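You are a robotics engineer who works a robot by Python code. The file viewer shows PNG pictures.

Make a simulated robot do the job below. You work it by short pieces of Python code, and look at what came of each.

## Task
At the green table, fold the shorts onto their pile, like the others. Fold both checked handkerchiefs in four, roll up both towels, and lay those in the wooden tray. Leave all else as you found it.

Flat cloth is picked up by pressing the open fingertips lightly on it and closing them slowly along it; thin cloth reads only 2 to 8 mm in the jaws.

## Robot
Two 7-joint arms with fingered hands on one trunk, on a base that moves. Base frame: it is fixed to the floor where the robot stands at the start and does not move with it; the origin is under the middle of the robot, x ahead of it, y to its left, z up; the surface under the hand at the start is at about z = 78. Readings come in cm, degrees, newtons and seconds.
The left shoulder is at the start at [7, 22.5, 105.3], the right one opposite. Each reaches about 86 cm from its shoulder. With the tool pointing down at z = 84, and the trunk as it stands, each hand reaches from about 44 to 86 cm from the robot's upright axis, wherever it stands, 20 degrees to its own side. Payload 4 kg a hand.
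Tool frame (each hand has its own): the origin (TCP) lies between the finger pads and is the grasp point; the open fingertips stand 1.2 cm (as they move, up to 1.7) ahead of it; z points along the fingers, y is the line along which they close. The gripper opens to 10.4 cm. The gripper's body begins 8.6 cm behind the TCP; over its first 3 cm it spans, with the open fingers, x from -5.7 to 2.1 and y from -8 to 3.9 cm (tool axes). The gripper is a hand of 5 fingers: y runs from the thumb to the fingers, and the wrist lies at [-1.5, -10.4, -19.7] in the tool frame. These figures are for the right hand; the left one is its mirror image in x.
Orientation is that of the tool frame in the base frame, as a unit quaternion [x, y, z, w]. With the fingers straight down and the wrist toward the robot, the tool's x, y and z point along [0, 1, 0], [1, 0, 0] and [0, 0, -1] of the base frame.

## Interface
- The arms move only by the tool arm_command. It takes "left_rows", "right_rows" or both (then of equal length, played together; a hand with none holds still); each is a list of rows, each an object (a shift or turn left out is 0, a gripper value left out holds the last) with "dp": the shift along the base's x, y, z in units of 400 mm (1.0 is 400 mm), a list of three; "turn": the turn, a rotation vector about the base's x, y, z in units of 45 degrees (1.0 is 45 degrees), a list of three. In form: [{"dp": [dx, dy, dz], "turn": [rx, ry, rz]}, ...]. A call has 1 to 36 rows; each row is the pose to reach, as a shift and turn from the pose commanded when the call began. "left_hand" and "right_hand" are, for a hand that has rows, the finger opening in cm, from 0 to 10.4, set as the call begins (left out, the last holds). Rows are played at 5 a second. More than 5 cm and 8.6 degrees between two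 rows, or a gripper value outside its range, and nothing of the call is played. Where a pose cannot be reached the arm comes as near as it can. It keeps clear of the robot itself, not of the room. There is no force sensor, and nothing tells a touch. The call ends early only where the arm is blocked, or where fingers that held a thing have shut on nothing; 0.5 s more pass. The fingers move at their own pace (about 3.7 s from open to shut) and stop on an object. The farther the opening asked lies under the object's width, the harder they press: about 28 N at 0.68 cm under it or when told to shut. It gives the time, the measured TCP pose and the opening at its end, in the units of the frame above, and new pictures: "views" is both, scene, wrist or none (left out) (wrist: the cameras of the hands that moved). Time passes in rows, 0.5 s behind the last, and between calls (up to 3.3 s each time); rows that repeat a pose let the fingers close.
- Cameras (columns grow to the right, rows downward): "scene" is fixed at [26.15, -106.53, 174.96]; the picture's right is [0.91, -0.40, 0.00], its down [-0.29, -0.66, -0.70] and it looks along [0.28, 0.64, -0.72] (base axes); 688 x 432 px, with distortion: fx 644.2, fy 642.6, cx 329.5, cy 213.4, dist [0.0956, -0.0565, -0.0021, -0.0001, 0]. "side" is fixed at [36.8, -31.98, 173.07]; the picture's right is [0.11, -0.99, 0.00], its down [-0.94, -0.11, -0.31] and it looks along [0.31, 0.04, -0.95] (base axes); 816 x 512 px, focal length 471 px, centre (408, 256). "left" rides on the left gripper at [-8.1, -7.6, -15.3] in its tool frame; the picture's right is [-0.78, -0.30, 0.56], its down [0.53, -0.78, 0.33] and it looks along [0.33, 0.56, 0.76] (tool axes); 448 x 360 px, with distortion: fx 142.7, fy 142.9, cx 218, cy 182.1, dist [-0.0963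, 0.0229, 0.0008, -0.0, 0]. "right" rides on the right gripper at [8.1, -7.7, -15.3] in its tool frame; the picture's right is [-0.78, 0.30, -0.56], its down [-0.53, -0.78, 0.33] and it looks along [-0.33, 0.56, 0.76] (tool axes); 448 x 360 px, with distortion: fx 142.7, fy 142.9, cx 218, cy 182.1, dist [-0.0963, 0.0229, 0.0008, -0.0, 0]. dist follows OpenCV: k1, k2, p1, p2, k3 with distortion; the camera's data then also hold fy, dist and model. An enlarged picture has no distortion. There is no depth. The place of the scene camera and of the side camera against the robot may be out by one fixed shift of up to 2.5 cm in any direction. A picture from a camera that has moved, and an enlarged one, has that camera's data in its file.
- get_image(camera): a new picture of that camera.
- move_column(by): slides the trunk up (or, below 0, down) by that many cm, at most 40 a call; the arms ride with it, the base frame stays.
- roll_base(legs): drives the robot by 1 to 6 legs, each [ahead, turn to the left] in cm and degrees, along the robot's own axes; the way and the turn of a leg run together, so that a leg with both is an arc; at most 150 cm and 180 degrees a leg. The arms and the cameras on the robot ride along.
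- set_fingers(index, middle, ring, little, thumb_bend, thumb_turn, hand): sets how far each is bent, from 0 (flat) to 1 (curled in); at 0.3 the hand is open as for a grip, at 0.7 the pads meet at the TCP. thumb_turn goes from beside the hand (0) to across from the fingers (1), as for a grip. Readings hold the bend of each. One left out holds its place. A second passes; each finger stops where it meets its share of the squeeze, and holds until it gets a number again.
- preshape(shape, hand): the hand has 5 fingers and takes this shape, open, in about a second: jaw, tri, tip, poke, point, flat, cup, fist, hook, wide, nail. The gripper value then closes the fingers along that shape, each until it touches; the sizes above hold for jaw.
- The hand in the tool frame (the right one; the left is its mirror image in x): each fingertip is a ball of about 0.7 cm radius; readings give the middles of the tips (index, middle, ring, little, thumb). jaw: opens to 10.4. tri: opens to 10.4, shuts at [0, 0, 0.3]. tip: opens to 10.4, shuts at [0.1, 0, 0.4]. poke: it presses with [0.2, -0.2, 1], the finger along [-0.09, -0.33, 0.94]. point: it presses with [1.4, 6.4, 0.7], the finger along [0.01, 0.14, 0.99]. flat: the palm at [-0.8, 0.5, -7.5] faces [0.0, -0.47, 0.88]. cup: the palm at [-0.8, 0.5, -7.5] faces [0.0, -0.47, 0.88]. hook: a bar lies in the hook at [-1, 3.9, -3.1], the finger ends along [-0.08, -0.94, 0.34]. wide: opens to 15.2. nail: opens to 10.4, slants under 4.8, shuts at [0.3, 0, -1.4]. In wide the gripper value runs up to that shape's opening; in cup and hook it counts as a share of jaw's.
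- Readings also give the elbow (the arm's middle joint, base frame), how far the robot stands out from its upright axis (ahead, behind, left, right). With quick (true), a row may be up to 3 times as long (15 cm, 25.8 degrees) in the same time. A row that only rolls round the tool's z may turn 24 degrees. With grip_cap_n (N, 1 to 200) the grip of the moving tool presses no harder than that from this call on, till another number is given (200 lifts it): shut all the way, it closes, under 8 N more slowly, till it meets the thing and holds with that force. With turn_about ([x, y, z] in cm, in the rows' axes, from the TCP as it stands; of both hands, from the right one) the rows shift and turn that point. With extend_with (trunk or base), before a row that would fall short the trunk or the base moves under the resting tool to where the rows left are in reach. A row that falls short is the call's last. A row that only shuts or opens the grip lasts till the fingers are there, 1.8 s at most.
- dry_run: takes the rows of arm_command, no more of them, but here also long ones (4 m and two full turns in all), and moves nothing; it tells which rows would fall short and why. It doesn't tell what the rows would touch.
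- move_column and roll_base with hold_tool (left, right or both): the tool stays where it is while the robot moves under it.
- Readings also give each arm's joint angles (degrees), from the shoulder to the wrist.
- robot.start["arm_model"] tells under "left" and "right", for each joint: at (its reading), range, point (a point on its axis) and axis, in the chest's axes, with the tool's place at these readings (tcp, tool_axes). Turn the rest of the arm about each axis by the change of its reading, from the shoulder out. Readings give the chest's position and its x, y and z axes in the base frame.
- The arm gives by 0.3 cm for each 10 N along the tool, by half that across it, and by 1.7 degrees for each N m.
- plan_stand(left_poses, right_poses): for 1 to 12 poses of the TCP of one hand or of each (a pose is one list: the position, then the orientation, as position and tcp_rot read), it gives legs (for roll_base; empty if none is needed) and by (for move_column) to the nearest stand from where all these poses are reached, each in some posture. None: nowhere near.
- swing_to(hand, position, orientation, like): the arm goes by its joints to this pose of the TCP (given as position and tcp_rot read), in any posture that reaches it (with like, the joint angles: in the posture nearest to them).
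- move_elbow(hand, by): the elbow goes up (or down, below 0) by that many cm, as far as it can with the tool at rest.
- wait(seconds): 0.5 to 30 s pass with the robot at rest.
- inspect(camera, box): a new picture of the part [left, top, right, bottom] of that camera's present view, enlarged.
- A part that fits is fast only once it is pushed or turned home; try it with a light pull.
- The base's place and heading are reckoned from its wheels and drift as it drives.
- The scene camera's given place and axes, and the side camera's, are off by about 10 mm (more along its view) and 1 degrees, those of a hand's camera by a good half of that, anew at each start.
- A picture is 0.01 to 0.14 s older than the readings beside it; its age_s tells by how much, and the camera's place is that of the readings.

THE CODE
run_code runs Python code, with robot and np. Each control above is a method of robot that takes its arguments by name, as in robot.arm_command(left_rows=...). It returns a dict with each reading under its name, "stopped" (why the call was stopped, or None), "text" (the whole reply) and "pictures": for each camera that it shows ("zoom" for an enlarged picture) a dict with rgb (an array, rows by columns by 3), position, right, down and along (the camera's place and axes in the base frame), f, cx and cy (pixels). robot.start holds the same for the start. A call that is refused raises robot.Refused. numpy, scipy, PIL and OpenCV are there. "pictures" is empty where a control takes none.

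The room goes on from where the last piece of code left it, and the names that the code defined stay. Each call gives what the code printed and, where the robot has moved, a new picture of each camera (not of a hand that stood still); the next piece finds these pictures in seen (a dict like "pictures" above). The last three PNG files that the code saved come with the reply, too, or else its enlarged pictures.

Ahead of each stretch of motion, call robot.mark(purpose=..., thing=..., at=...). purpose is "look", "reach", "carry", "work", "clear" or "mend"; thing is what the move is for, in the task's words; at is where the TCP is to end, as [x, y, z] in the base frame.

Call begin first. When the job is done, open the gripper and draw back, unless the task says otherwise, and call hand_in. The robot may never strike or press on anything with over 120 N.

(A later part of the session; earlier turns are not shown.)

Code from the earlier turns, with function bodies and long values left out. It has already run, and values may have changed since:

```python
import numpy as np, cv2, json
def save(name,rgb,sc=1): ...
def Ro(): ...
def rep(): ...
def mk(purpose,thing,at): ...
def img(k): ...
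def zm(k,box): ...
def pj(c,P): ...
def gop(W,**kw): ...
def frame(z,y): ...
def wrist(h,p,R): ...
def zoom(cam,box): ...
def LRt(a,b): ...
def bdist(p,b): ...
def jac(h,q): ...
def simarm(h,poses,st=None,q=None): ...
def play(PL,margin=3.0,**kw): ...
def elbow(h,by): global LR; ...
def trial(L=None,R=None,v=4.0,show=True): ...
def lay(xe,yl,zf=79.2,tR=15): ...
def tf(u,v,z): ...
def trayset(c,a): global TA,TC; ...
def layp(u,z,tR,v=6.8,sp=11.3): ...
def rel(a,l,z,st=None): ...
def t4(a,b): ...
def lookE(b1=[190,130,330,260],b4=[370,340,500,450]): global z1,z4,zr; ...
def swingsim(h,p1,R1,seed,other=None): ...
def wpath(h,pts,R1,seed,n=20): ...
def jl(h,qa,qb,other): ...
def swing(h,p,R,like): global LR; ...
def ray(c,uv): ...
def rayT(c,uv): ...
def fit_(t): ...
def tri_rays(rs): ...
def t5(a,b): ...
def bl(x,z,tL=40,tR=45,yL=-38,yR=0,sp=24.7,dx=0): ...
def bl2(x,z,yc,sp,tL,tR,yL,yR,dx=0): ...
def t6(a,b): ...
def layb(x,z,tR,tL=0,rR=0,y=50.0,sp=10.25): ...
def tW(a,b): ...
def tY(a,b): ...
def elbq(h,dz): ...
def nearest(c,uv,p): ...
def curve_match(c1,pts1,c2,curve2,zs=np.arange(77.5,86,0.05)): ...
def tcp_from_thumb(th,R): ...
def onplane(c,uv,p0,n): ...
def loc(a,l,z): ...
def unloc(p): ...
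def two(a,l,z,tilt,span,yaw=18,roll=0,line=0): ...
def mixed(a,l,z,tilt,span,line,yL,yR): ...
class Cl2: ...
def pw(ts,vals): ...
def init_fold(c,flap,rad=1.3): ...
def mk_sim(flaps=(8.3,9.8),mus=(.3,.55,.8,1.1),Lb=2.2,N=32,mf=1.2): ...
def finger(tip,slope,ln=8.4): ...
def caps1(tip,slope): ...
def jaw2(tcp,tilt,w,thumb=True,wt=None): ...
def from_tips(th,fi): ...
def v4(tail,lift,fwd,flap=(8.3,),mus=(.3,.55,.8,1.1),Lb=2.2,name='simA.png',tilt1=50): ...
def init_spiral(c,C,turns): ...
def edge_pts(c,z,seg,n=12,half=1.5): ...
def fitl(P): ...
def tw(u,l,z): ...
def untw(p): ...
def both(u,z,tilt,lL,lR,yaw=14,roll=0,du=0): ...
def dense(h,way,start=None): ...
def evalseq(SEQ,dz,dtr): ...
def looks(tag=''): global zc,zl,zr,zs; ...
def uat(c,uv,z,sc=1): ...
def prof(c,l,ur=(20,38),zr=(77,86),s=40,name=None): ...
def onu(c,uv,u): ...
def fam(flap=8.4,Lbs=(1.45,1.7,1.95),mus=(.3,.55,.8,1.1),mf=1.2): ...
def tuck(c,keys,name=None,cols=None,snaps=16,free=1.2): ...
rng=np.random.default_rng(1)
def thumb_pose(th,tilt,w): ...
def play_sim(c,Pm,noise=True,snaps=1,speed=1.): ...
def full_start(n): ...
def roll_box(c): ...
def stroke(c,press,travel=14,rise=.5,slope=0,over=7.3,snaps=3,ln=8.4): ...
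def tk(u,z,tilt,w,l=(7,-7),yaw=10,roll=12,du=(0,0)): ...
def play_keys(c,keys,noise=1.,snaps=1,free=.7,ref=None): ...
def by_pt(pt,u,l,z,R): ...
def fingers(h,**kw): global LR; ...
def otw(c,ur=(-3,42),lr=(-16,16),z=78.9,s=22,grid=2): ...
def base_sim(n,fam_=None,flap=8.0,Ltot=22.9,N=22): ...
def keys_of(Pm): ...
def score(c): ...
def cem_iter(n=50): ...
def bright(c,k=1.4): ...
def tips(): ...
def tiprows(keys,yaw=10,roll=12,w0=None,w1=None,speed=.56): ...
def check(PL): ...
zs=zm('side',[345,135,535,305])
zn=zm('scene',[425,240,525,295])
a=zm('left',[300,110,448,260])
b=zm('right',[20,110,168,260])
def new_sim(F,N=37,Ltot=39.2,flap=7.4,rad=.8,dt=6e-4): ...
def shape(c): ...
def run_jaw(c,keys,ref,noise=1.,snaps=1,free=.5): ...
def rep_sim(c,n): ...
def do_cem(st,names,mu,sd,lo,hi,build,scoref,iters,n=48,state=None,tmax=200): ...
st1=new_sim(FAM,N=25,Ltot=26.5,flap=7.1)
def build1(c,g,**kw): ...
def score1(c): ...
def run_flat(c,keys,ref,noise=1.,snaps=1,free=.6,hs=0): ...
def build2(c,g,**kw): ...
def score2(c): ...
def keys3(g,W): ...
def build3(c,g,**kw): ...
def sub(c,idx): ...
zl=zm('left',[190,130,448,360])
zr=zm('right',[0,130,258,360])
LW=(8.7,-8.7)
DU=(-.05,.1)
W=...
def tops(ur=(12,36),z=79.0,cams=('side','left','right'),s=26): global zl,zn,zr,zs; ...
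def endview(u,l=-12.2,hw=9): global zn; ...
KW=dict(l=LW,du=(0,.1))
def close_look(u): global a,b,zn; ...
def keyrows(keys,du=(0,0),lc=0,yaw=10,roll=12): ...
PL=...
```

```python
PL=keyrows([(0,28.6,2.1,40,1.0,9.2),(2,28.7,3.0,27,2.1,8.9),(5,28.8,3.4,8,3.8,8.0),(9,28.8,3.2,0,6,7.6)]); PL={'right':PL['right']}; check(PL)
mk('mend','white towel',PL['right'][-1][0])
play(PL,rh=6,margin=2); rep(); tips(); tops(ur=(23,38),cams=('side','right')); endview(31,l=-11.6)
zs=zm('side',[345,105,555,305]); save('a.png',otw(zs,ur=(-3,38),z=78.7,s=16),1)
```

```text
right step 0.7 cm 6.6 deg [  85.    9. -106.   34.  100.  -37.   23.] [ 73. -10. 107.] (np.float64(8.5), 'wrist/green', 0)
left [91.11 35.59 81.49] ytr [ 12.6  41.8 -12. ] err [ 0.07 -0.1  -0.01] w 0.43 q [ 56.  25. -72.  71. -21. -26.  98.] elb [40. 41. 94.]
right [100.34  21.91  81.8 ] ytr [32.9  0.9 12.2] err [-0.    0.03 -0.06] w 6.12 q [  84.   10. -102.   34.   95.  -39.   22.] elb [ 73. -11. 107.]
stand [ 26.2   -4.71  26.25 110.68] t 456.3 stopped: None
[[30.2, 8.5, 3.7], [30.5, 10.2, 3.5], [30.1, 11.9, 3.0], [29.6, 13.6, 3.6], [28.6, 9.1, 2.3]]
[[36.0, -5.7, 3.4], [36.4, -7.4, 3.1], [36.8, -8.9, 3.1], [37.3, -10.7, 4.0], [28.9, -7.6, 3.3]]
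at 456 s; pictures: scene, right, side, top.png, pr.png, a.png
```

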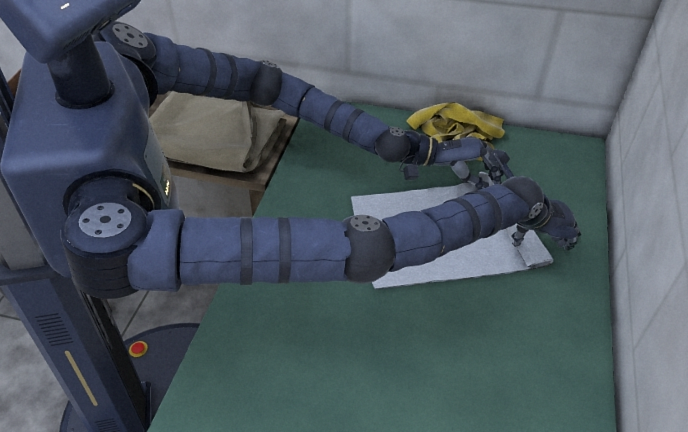

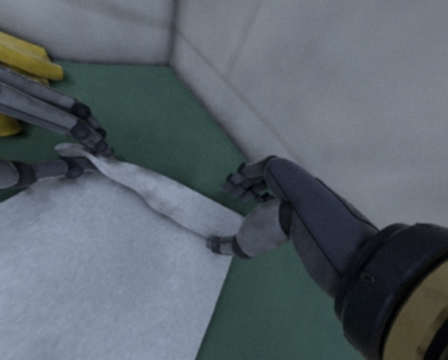

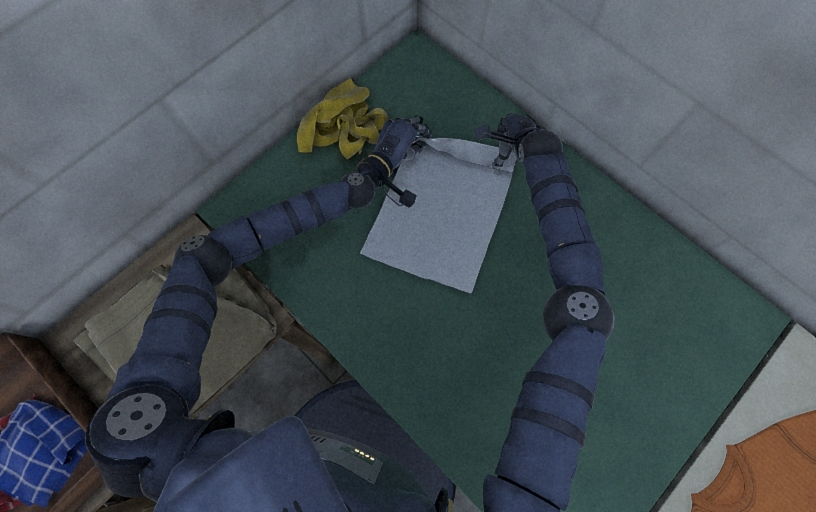

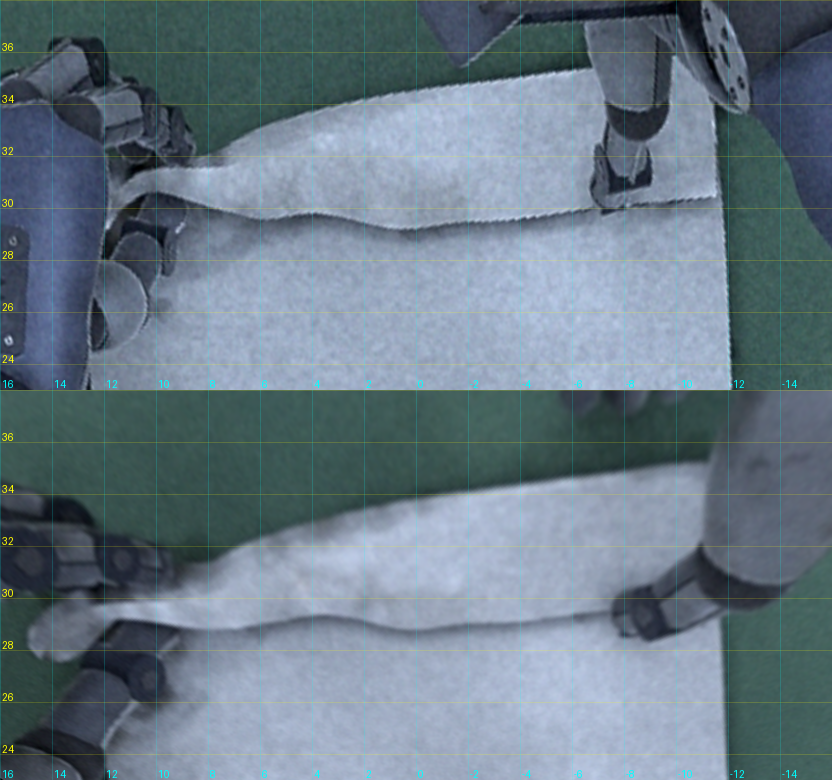

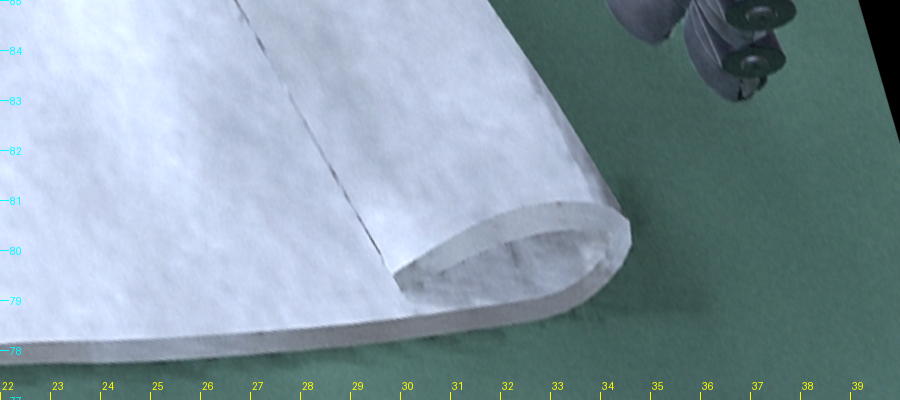

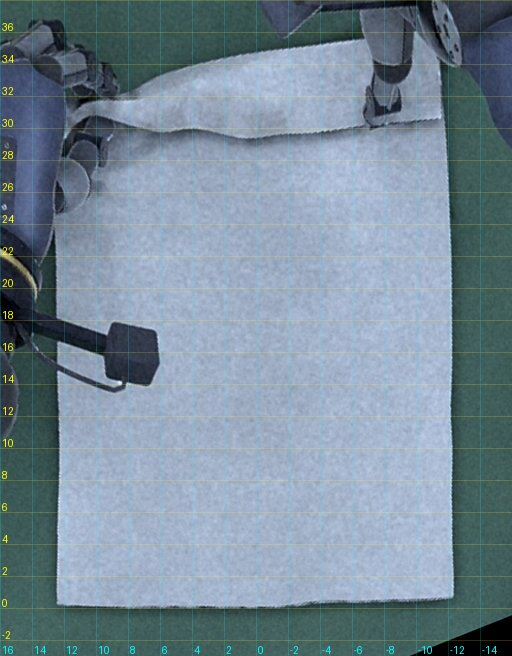

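```python
def ronly(PL): return {'right':PL['right']}
def lonly(PL): return {'left':PL['left']}
PL=ronly(keyrows([(0,28.8,3.2,0,6,7.6),(3,28.7,1.2,-1,6,7.6)])); play(PL,margin=2)
PL=ronly(keyrows([(0,28.7,1.2,-1,6,7.6),(9.5,32.6,1.2,1.5,.7,7.6),(10,32.6,1.2,1.5,.7,7.6)])); check(PL)
play(PL,rh=.7,margin=2); rep(); tips(); close_look(32); tops(ur=(23,38),cams=('side',)); endview(32,l=-11.4)
```

```text
right step 0.5 cm 0.7 deg [  81.    9. -101.   30.   94.  -34.   21.] [ 73. -10. 105.] (np.float64(14.4), 'wrist/wallB', 4)
left [91.1  35.61 81.47] ytr [ 12.5  41.8 -12. ] err [ 0.06 -0.08 -0.03] w 0.43 q [ 56.  25. -72.  71. -21. -26.  98.] elb [40. 41. 94.]
right [101.59  21.99  79.77] ytr [32.9  3.7 12.2] err [-0.01  0.09 -0.12] w 0.29 q [  81.    8. -100.   28.   94.  -35.   19.] elb [ 73. -10. 105.]
stand [ 26.19  -4.68  26.25 110.68] t 459.8 stopped: None
[[30.2, 8.6, 3.7], [30.5, 10.2, 3.4], [30.1, 11.9, 2.9], [29.6, 13.6, 3.5], [28.6, 9.1, 2.3]]
[[34.4, -6.6, 1.3], [34.5, -8.3, 1.0], [34.3, -10.1, 1.0], [34.6, -11.6, 1.8], [32.7, -7.4, 1.2]]
at 460 s; pictures: scene, right, side, a.png, top.png, pr.png
```

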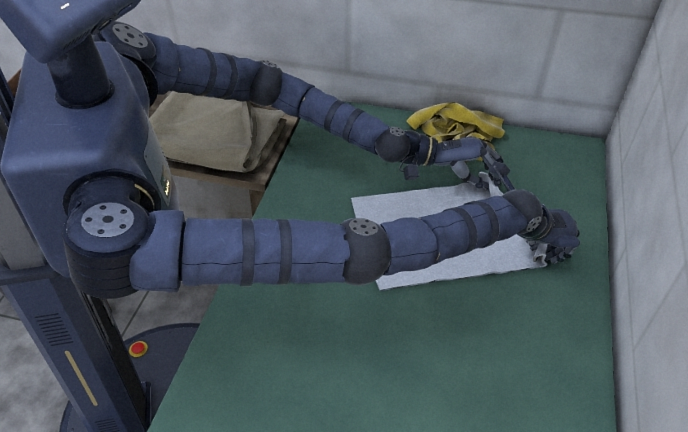

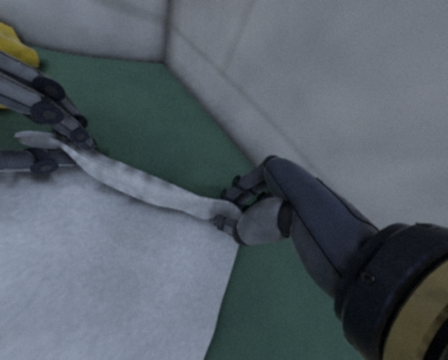

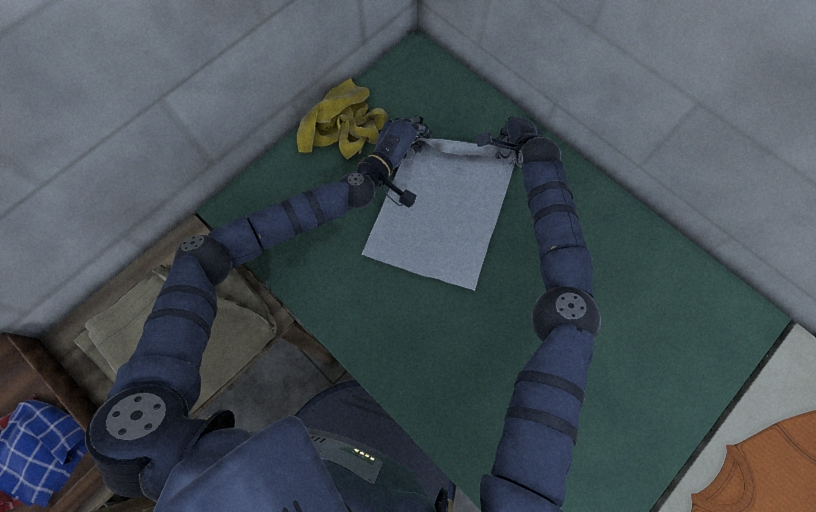

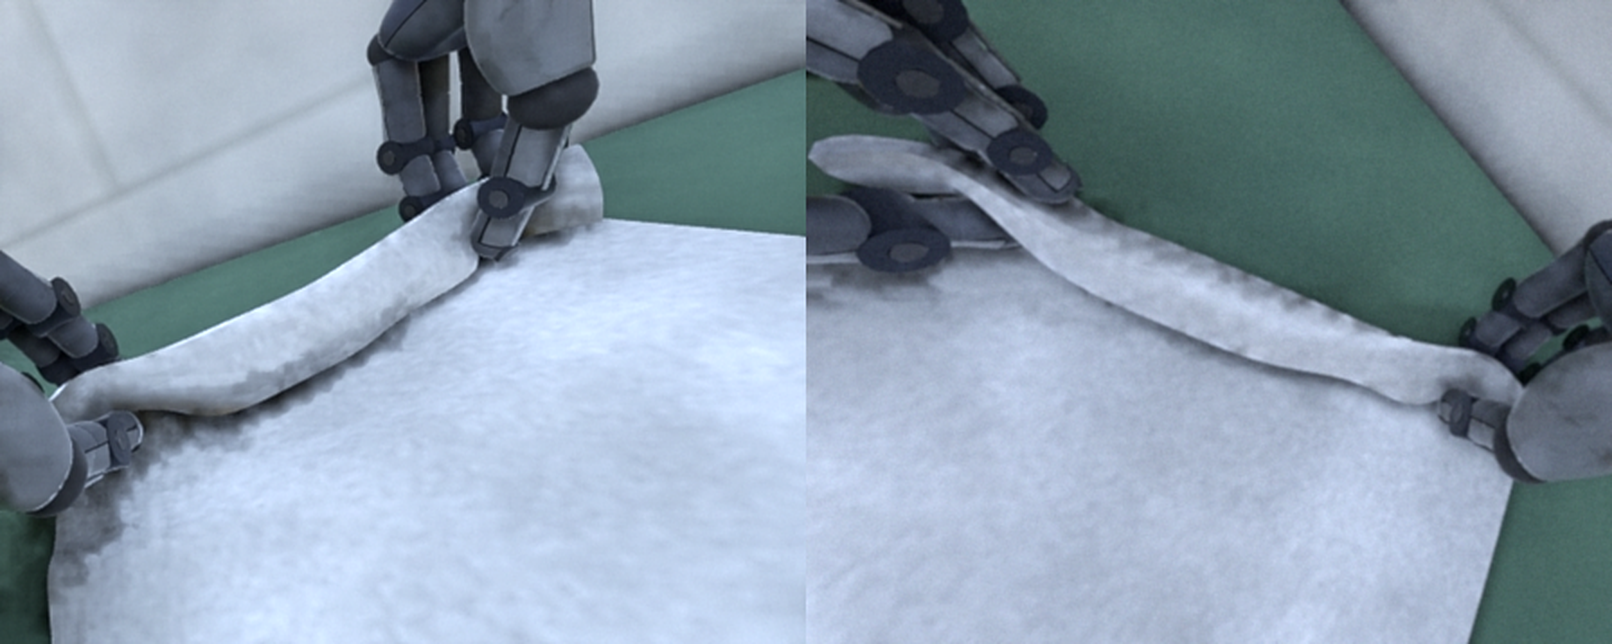

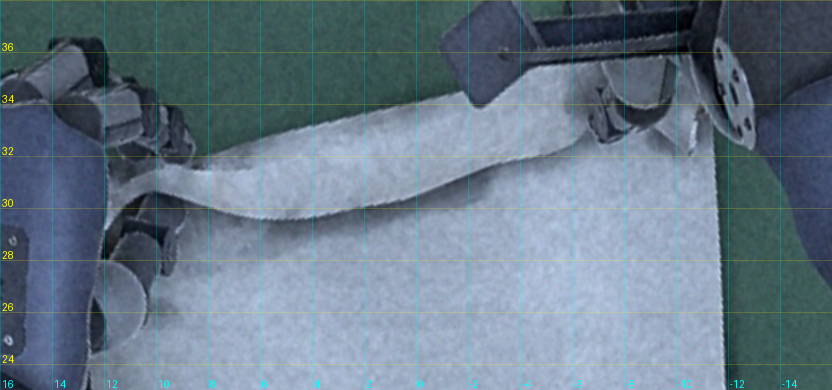

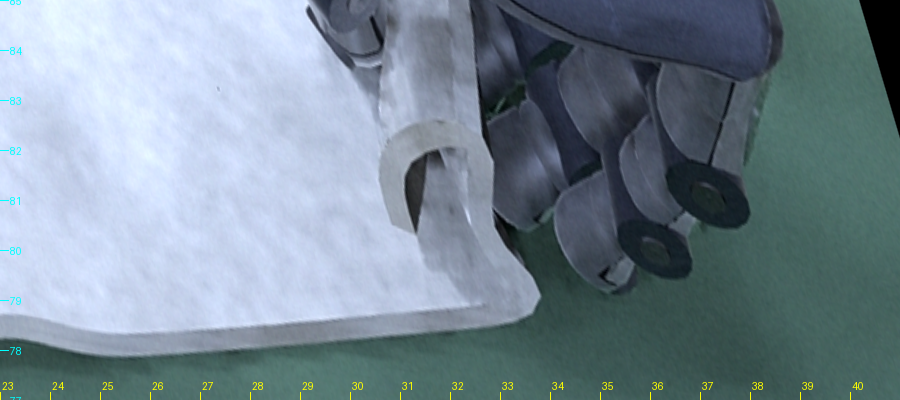

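```python
PL=ronly(keyrows([(0,32.6,1.2,1.5,.7,7.6),(3,32.1,2.5,21,.7,7.9),(6,30.8,2.7,40,.7,8.1),(8,29.9,2.2,40,.7,8.1)])); check(PL)
mk('work','white towel',PL['right'][-1][0])
play(PL,margin=2); rep(); tips(); close_look(30); endview(30,l=-11.4)
zs=zm('side',[345,105,555,305]); save('top.png',otw(zs,ur=(-3,38),z=78.7,s=20),1)
```

```text
right step 0.7 cm 6.5 deg [ 66.  28. -91.  73. -22. -39. 117.] [ 73. -22.  99.] (np.float64(5.5), 'wrist/green', 7)
left [91.11 35.61 81.49] ytr [ 12.5  41.8 -12. ] err [ 0.07 -0.09 -0.01] w 0.43 q [ 56.  25. -72.  71. -21. -26.  98.] elb [40. 41. 94.]
right [98.91 20.08 81.46] ytr [32.5 41.9 12. ] err [-0.03  0.06 -0.01] w 0.11 q [ 63.  27. -86.  73. -22. -38. 112.] elb [ 73. -22.  97.]
stand [ 26.2   -4.69  26.25 110.6 ] t 461.8 stopped: None
[[30.2, 8.5, 3.7], [30.5, 10.2, 3.5], [30.1, 11.9, 3.0], [29.6, 13.6, 3.6], [28.6, 9.1, 2.3]]
[[31.3, -7.5, 3.5], [31.4, -9.1, 3.1], [31.0, -10.8, 2.7], [30.7, -12.4, 3.3], [29.9, -8.0, 2.2]]
at 462 s; pictures: scene, right, side, a.png, pr.png, top.png
```

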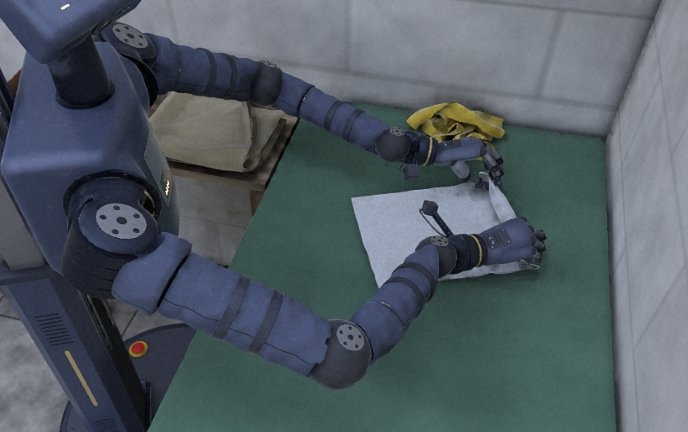

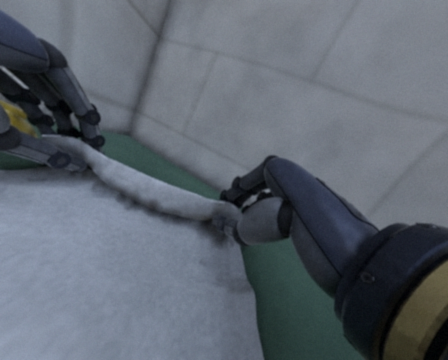

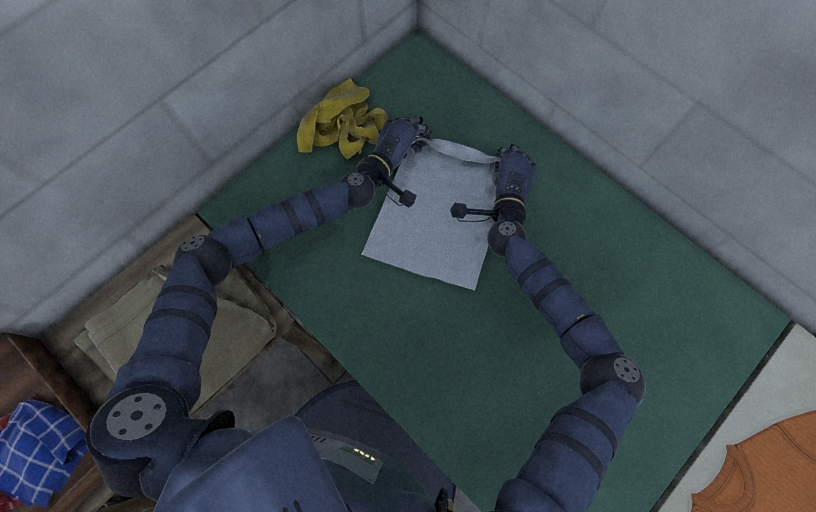

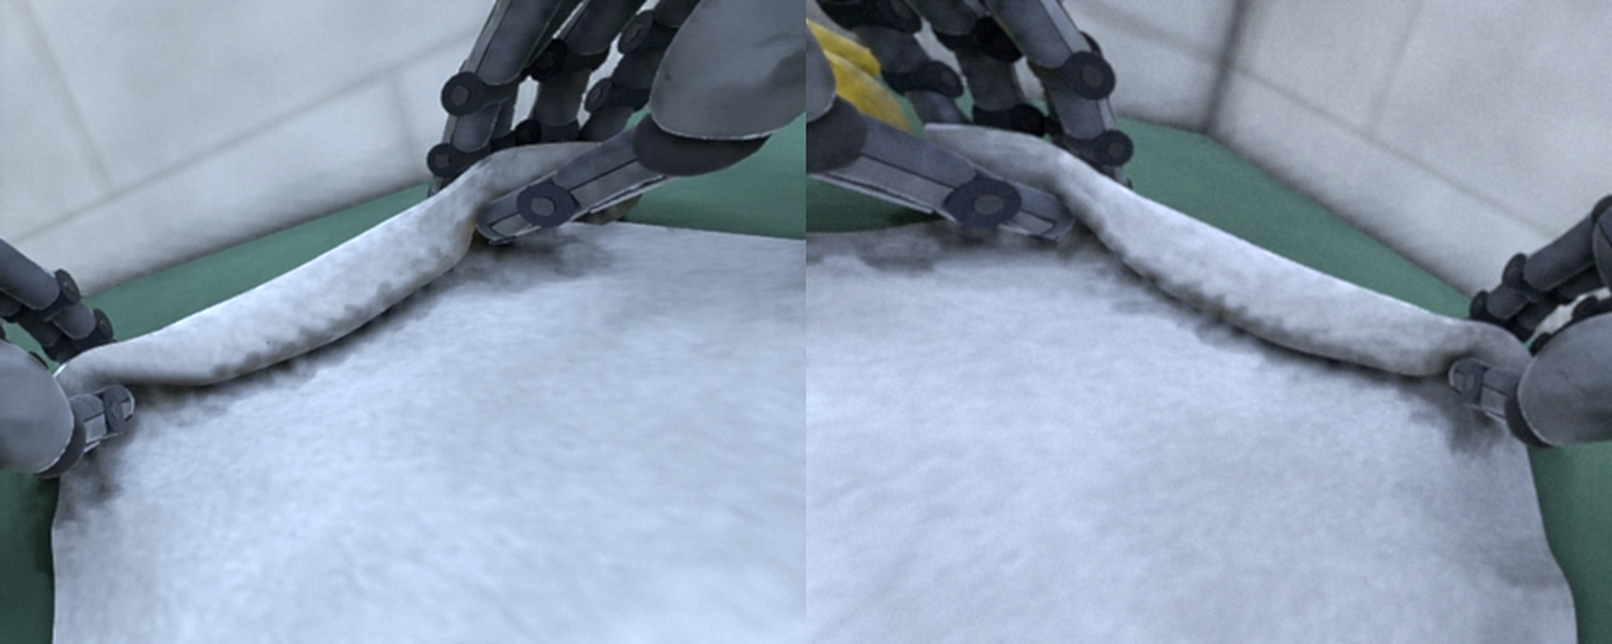

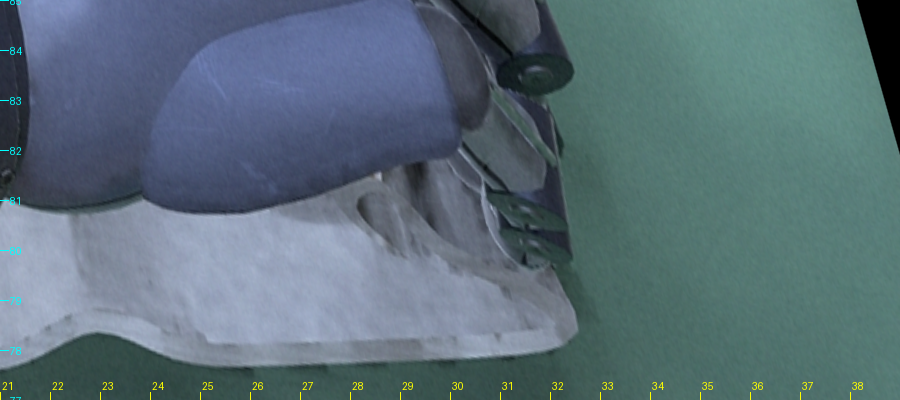

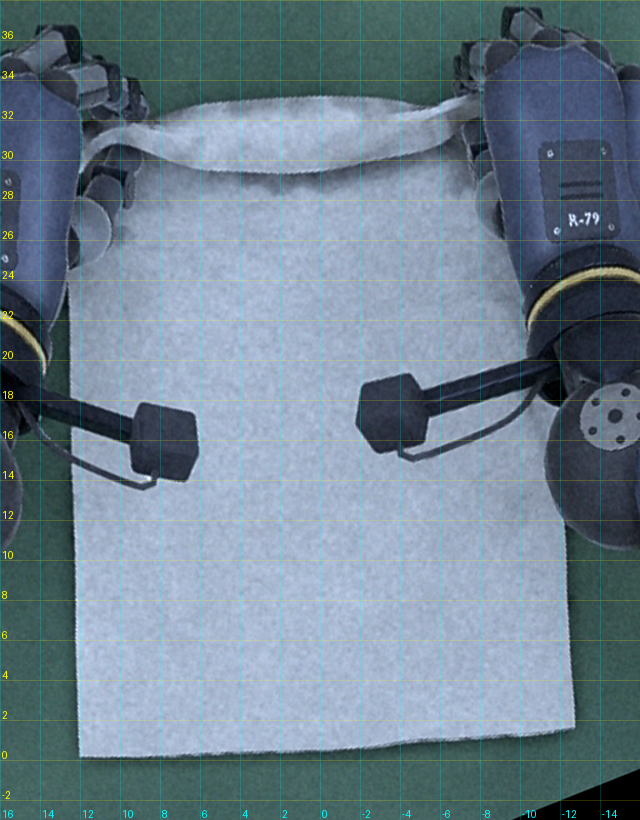

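```python
TW=[tw(.7,-.3,0)[:2],25.0]; tips()
stR=rep_sim(st1,1); REF=shape(stR)[3].copy()
run_jaw(stR,[(0,1.5,2.5,2.9,6),(.3,1.5,.95,1.2,6),(1.9,.2,1.15,1.2,.8),(2.5,-.5,3.2,2.5,.8),(3.1,-2.0,4.1,2.7,.8),(3.5,-2.95,3.55,2.15,.8)],REF,noise=0,free=0); stR.ref=REF; print(np.round(shape(stR),1))
N4=['f3','z3','t3','f4','z4','t4','w4','f5','z5','t5','f6','z6']
def keys4(g): 
    t6=np.maximum(g['t5'],g['z6']-.5)
    return [(0,-2.95,3.55,2.15,.8),(.6,g['f3'],g['z3'],g['t3'],.8),(1.7,g['f4'],g['z4'],g['t4'],g['w4']),(2.2,g['f5'],g['z5'],g['t5'],g['w4']),(2.7,g['f6'],g['z6'],t6,g['w4']),(2.95,g['f6'],g['z6']+2.5,t6+2.5,g['w4'])]
def build4(c,g,**kw):
    c.x00=c.x[:,0].real.copy(); c.ref=c.ref; run_jaw(c,keys4(g),c.ref,**{'noise':0,**kw})
def build4n(c,g,**kw):
    g=dict(g)
    for k in ('f4','f5','f6'): g[k]=g[k]+rng.uniform(-.3,.3,c.nb)
    build4(c,g,**kw)
mu=[-2.9,2.7,2.0,-2.6,2.7,2.0,4,-5.3,2.5,2.0,-6.5,2.5]; sd=[.6,.4,.2,.8,.4,.2,.6,.9,.3,.2,1,.3]
lo=[-6,1.9,1.85,-7,1.2,1.9,2.8,-10,1.8,1.9,-12,2]; hi=[0,5,4,1,5,4,6,0,5,4,0,5]
S4=do_cem(stR,N4,mu,sd,lo,hi,build4n,score1,12)
c=rep_sim(stR,1); build4(c,dict(zip(N4,S4['mu'])),snaps=12); print(np.round(score1(c),2)); c.draw('simA.png',xr=(9,23),h=6,sc=9,cols=[0,2,4,5,6,7,8,10,12]); print(REF)
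```

```text
[[29.8, 7.7, 3.7], [30.2, 9.3, 3.5], [29.8, 11.0, 3.0], [29.4, 12.7, 3.6], [28.3, 8.3, 2.3]]
[[30.2, -8.4, 3.5], [30.3, -10.0, 3.1], [29.9, -11.7, 2.7], [29.5, -13.3, 3.3], [28.8, -8.9, 2.2]]
[[319.3 315.7 320.4 320.2 321.2 321.3]
 [  9.7  17.3   5.4  11.8   7.1   3.8]
 [ 14.7  14.7  14.4  14.4  14.3  14.3]
 [ 18.2  18.3  18.1  18.1  18.   18. ]
 [  4.7   4.5   4.6   4.7   4.7   4.7]
 [ 18.   18.   18.   18.   18.   18. ]]
cand 0.49 best 0.58 elite 0.55 all 0.43 | cand 0.57 best 0.68 elite 0.62 all 0.49 | cand 0.63 best 0.69 elite 0.64 all 0.54 | cand 0.65 best 0.70 elite 0.68 all 0.58 | cand 0.68 best 0.71 elite 0.70 all 0.62 | cand 0.69 best 0.77 elite 0.73 all 0.66 | cand 0.71 best 0.77 elite 0.74 all 0.67 | cand 0.73 best 0.78 elite 0.76 all 0.70 | cand 0.76 best 0.78 elite 0.77 all 0.68 | cand 0.76 best 0.77 elite 0.77 all 0.68 | cand 0.78 best 0.78 elite 0.77 all 0.70 | cand 0.77 best 0.80 elite 0.78 all 0.71 | 
{'f3': -0.66, 'z3': 1.98, 't3': 1.94, 'f4': -0.68, 'z4': 2.51, 't4': 1.92, 'w4': 4.68, 'f5': -4.97, 'z5': 2.74, 't5': 2.04, 'f6': -5.69, 'z6': 2.92}
[0.8  0.84 0.79 0.73 0.8  0.69]
[20.45 20.38 20.35 20.36 20.33 20.3 ]
at 462 s; pictures: simA.png
```

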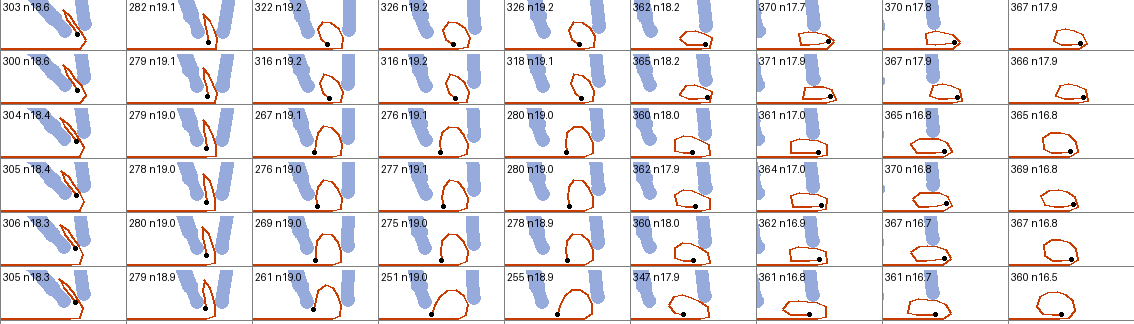

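```python
VAR=[[-2.9,2.6,2.0,-2.6,2.6,2.0,4.3,-6,2.6,2.0,-7,2.7],[-2.2,2.5,2.0,-2.0,2.5,2.0,4.3,-5.6,2.6,2.0,-6.5,2.7],[-2.2,2.5,2.0,-1.3,2.4,2.0,4.5,-5.3,2.6,2.0,-6.3,2.8],[-1.6,2.3,2.0,-1.3,2.5,2.0,4.5,-5.3,2.65,2.0,-6.2,2.8],[-2.6,2.9,2.0,-1.3,2.4,2.0,4.5,-5.3,2.6,2.0,-6.3,2.8],list(S4['mu'])]
c=rep_sim(stR,len(VAR)); build4(c,dict(zip(N4,np.repeat(VAR,6,0).T)),snaps=12); tn,neg,a_,b_,h_,_=shape(c)
print(tn.reshape(-1,6).round()); print((b_-a_).reshape(-1,6).round(1))
```

```text
[[361. 362. 361. 362. 361. 360.]
 [361. 361. 361. 360. 362. 360.]
 [361. 361. 360. 361. 363. 361.]
 [364. 363. 361. 361. 363. 361.]
 [361. 361. 360. 360. 363. 361.]
 [368. 367. 366. 369. 367. 361.]]
[[5.5 5.4 6.3 6.2 5.5 6. ]
 [5.4 5.1 5.8 5.3 5.  5.7]
 [5.3 4.9 5.2 5.  4.9 5.3]
 [4.5 4.3 5.  4.9 4.7 5.3]
 [5.5 5.3 5.4 5.4 4.9 5.4]
 [4.3 4.1 4.4 4.7 4.3 4.8]]
at 462 s; pictures: none, as the robot has not moved
```

```python
KW=dict(du=(-.3,.3),lc=-.3)
mk('work','white towel',tk(21,2.2,5,4.5,l=(8.3,-8.9))[1][0])
PL=keyrows([(0,28.55,2.2,40,.9,8.6),(4,29.1,2.05,9,.9,8.6)],**KW); check(PL); play(PL,margin=2)
PL=keyrows([(0,29.1,2.05,9,.9,8.6),(6.5,25.8,2.0,4.8,4.5,8.6),(7,25.6,2.0,4.8,4.5,8.6),(11,21.8,2.05,5.7,4.5,8.6),(12,21.1,2.2,5.7,4.5,8.6)],**KW); check(PL)
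play(PL,lh=4.5,rh=4.5,margin=2); rep(); tips(); close_look(27); endview(27,l=-12.2)
zs=zm('side',[345,105,555,305]); save('top.png',otw(zs,ur=(-3,36),z=78.7,s=20),1)
```

```text
left step 0.3 cm 7.7 deg [  86.   17. -111.   53.   75.  -24.   48.] [ 48.  40. 108.] (np.float64(6.6), 'elbow/pile', 0)
right step 0.4 cm 8.5 deg [  92.   16. -127.   54.   81.  -17.   56.] [ 75. -14. 111.] (np.float64(8.1), 'wrist/green', 0)
left step 1.1 cm 1.1 deg [  87.   25. -107.   71.   63.  -33.   60.] [ 45.  43. 108.] (np.float64(10.9), 'elbow/wallL', 11)
right step 1.1 cm 1.1 deg [  97.   22. -127.   72.   67.  -23.   72.] [ 75. -18. 114.] (np.float64(14.6), 'wrist/green', 0)
left [86.61 32.98 81.19] ytr [ 15.1   6.9 -12. ] err [ 0.05 -0.04  0.03] w 4.28 q [  87.   25. -107.   72.   63.  -33.   60.] elb [ 45.  43. 108.]
right [94.06 18.45 81.09] ytr [34.8  6.4 11.8] err [ 0.01  0.08 -0.07] w 4.36 q [  94.   24. -120.   72.   66.  -27.   68.] elb [ 75. -19. 112.]
stand [ 26.18  -4.68  26.25 110.48] t 466.3 stopped: None
[[26.6, 6.8, 3.1], [26.9, 8.4, 2.7], [27.2, 10.1, 2.7], [27.6, 11.8, 3.6], [20.7, 8.2, 2.4]]
[[27.2, -7.4, 2.9], [27.5, -9.0, 2.7], [27.9, -10.7, 2.7], [28.2, -12.3, 3.5], [21.4, -8.9, 2.3]]
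at 466 s; pictures: scene, right, left, side, a.png, pr.png, top.png
```

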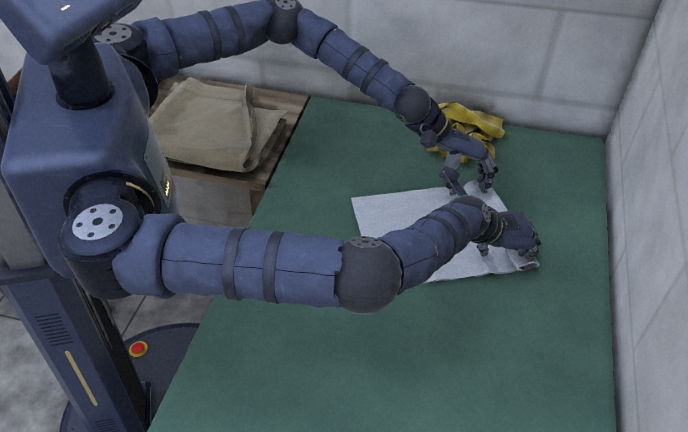

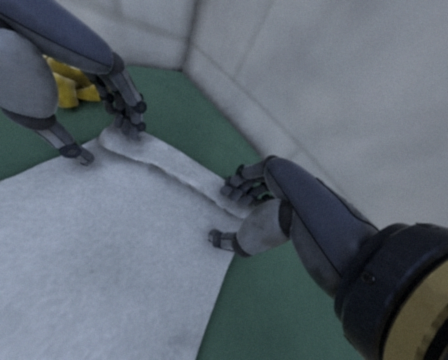

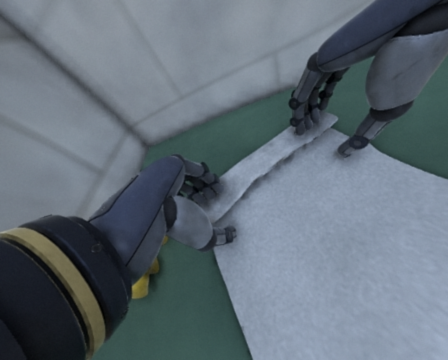

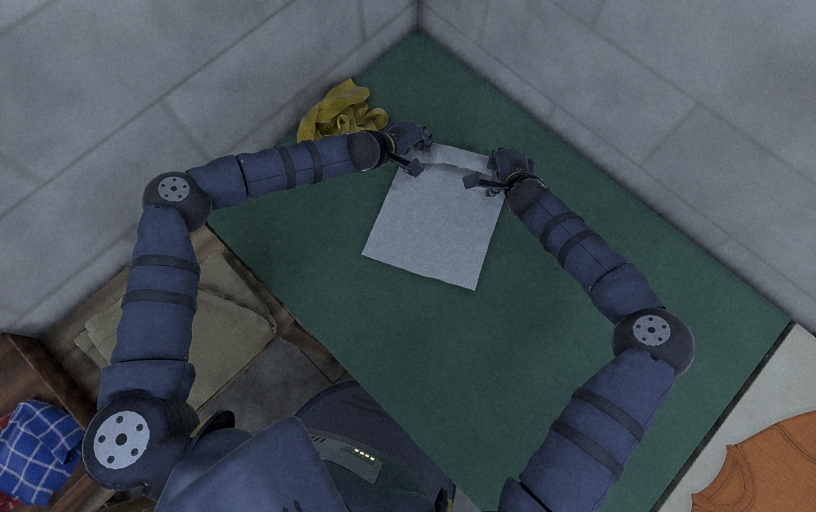

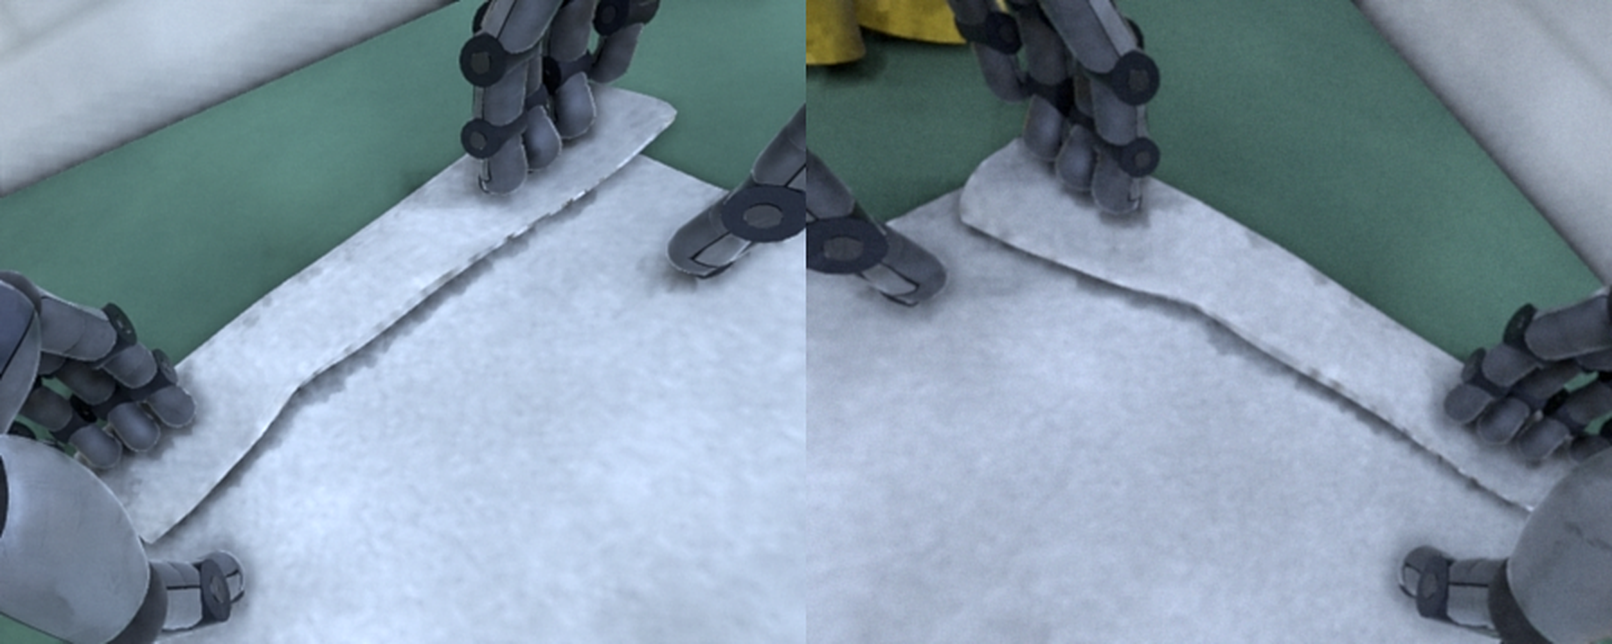

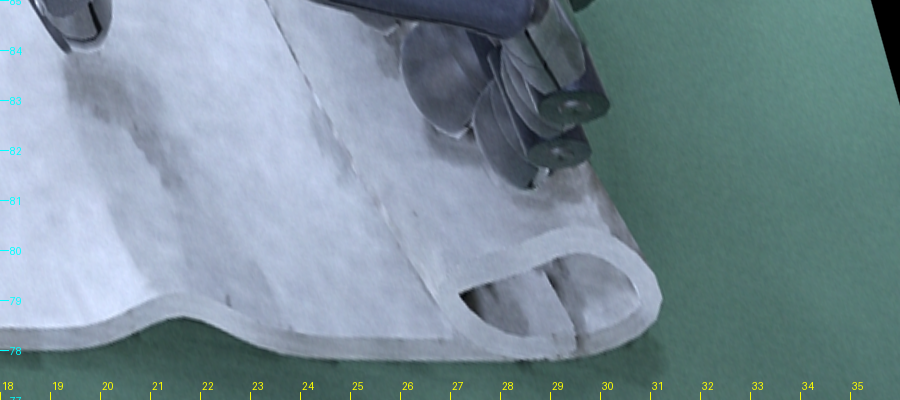

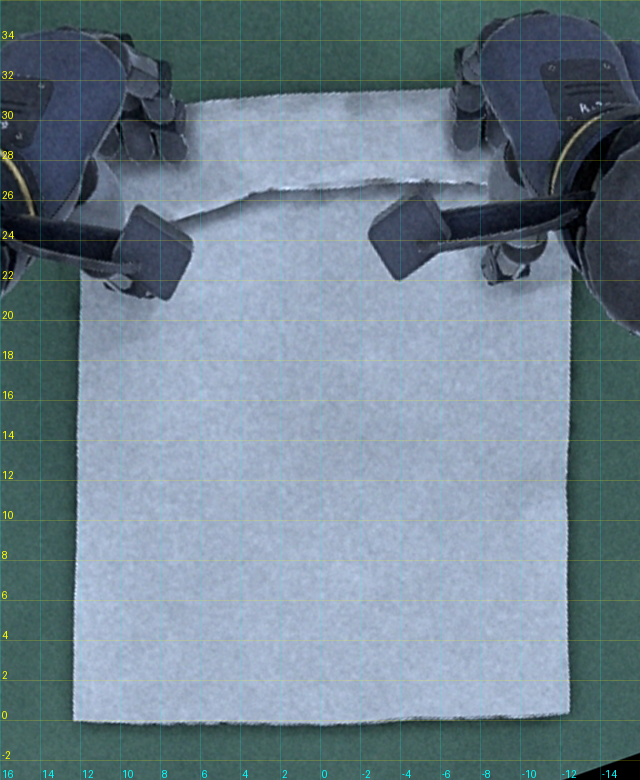

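```python
tops(ur=(20,35),z=79.6,cams=('left','right'),s=30)
b=zm('right',[85,110,175,190]); a=zm('left',[175,175,260,245]); save('a.png',np.hstack([bright(a),bright(b)]),1.6)
zn=zm('scene',[440,165,510,220]); save('zn.png',bright(zn),1.2)
```

```text
at 466 s; pictures: top.png, a.png, zn.png
```

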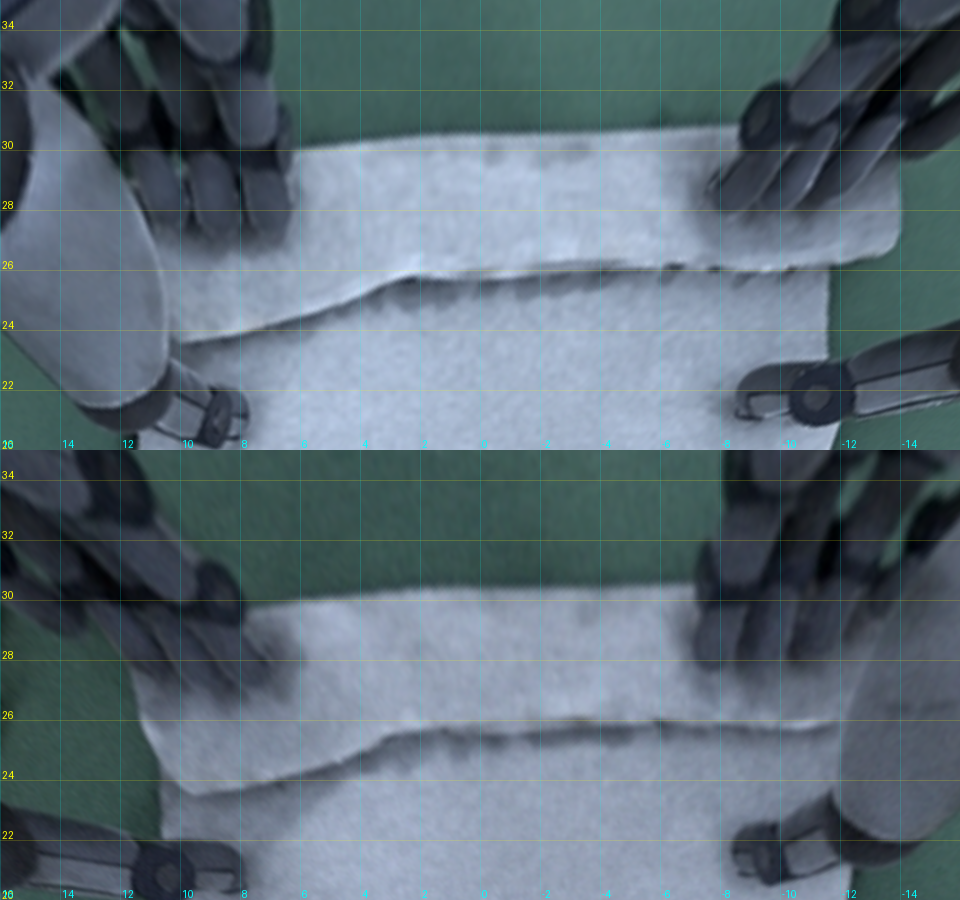

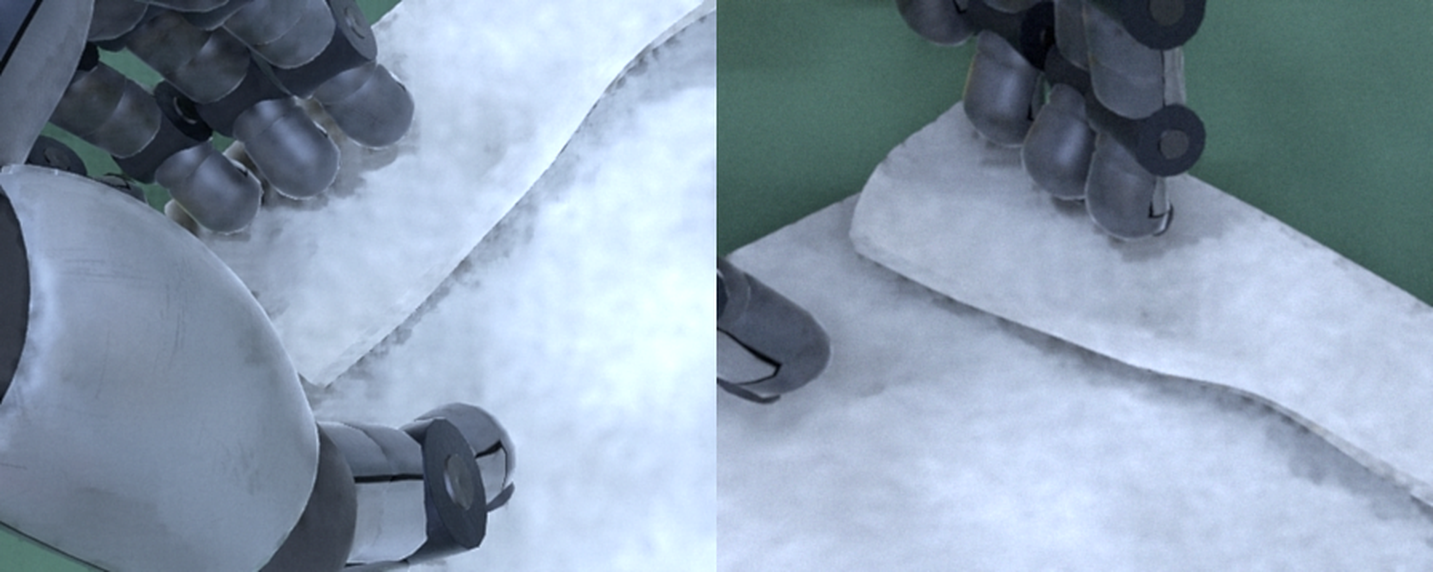

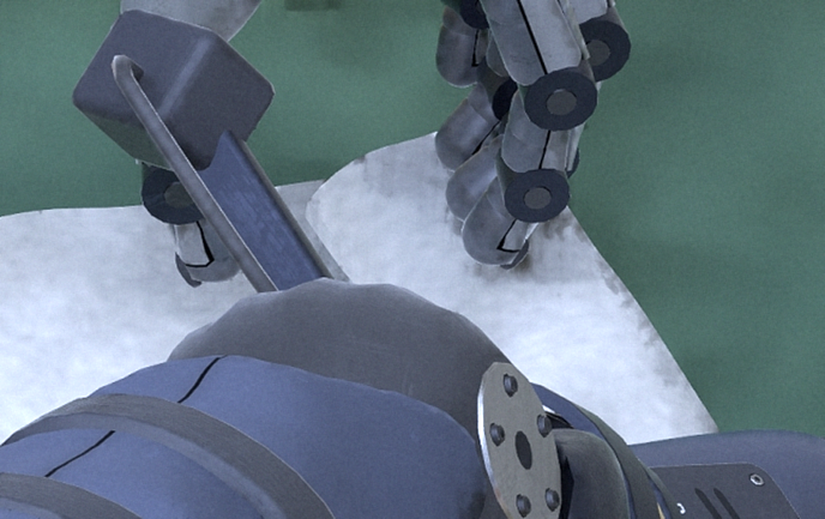

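```python
from scipy.interpolate import PchipInterpolator as PI
def hrows(h,keys,yaw=10,roll=12):
    "one hand; keys: (row, thumb u, thumb z, tilt, w, l); the first is the present state"
    K=np.array(keys,float); f=PI(K[:,0],K[:,1:]); out=[]; i=0 if h=='left' else 1
    for r in range(1,int(K[-1,0])+1):
        u,z,t,w,l=f(r); t=np.interp(r,K[:,0],K[:,3]); w=np.interp(r,K[:,0],K[:,4]); out.append(tk(u,z,t,w,l=(l,l),yaw=yaw,roll=roll)[i])
    return out
ST={'left':[20.8,2.2,5.7,4.5,8.3],'right':[21.4,2.2,5.7,4.5,-8.9]}
def seq(KL,KR,lh=None,rh=None,**kw):
    PL={}
    for h,K in (('left',KL),('right',KR)):
        if K is not None: PL[h]=hrows(h,[(0,*ST[h])]+list(K))
    check(PL); play(PL,lh=lh,rh=rh,margin=2,**kw)
    for h,K in (('left',KL),('right',KR)):
        if K is not None: ST[h]=list(K[-1][1:])
mk('work','white towel',tk(25,1.4,-3,5.3)[1][0])
seq([(2,21.0,3.4,5,5.6,8.3),(3.3,21.9,3.5,3,6.3,8.2),(5,22.8,2.9,0,6.3,8.1),(8,22.85,1.4,-3,6.3,8.1)],
    [(2,22.0,3.4,5,5.3,-8.8),(3.3,23.7,3.5,3,5.3,-8.6),(5,25.0,2.9,0,5.3,-8.3),(8,25.1,1.4,-3.5,5.3,-8.3)],lh=6.3,rh=5.3)
rep(); tips(); tops(ur=(20,35),z=79.6,cams=('left','right'),s=28); endview(27,l=-12.4)
```

```text
left step 1.0 cm 1.8 deg [  84.   14. -102.   48.   90.  -40.   29.] [ 49.  39. 107.] (np.float64(11.1), 'elbow/wallL', 0)
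right step 1.3 cm 1.8 deg [  86.   13. -110.   42.  101.  -37.   25.] [ 74. -12. 108.] (np.float64(15.8), 'cam/green', 7)
left [89.53 33.77 79.86] ytr [ 14.8  -2.1 -12.1] err [ 0.06 -0.08  0.  ] w 5.98 q [  83.   14. -101.   48.   89.  -40.   28.] elb [ 49.  39. 107.]
right [97.44 20.95 79.76] ytr [35.  -2.6 12.4] err [-0.04  0.12 -0.1 ] w 5.22 q [  85.   13. -108.   42.   99.  -38.   24.] elb [ 74. -12. 107.]
stand [ 26.19  -4.68  26.25 110.7 ] t 468.3 stopped: None
[[30.4, 5.9, 1.2], [30.7, 7.6, 0.9], [31.0, 9.2, 0.9], [31.6, 10.9, 1.8], [22.9, 8.0, 1.5]]
[[31.7, -6.4, 1.1], [32.0, -8.0, 0.9], [32.4, -9.8, 0.8], [32.9, -11.2, 1.6], [25.1, -8.2, 1.4]]
at 468 s; pictures: scene, right, left, side, top.png, pr.png
```

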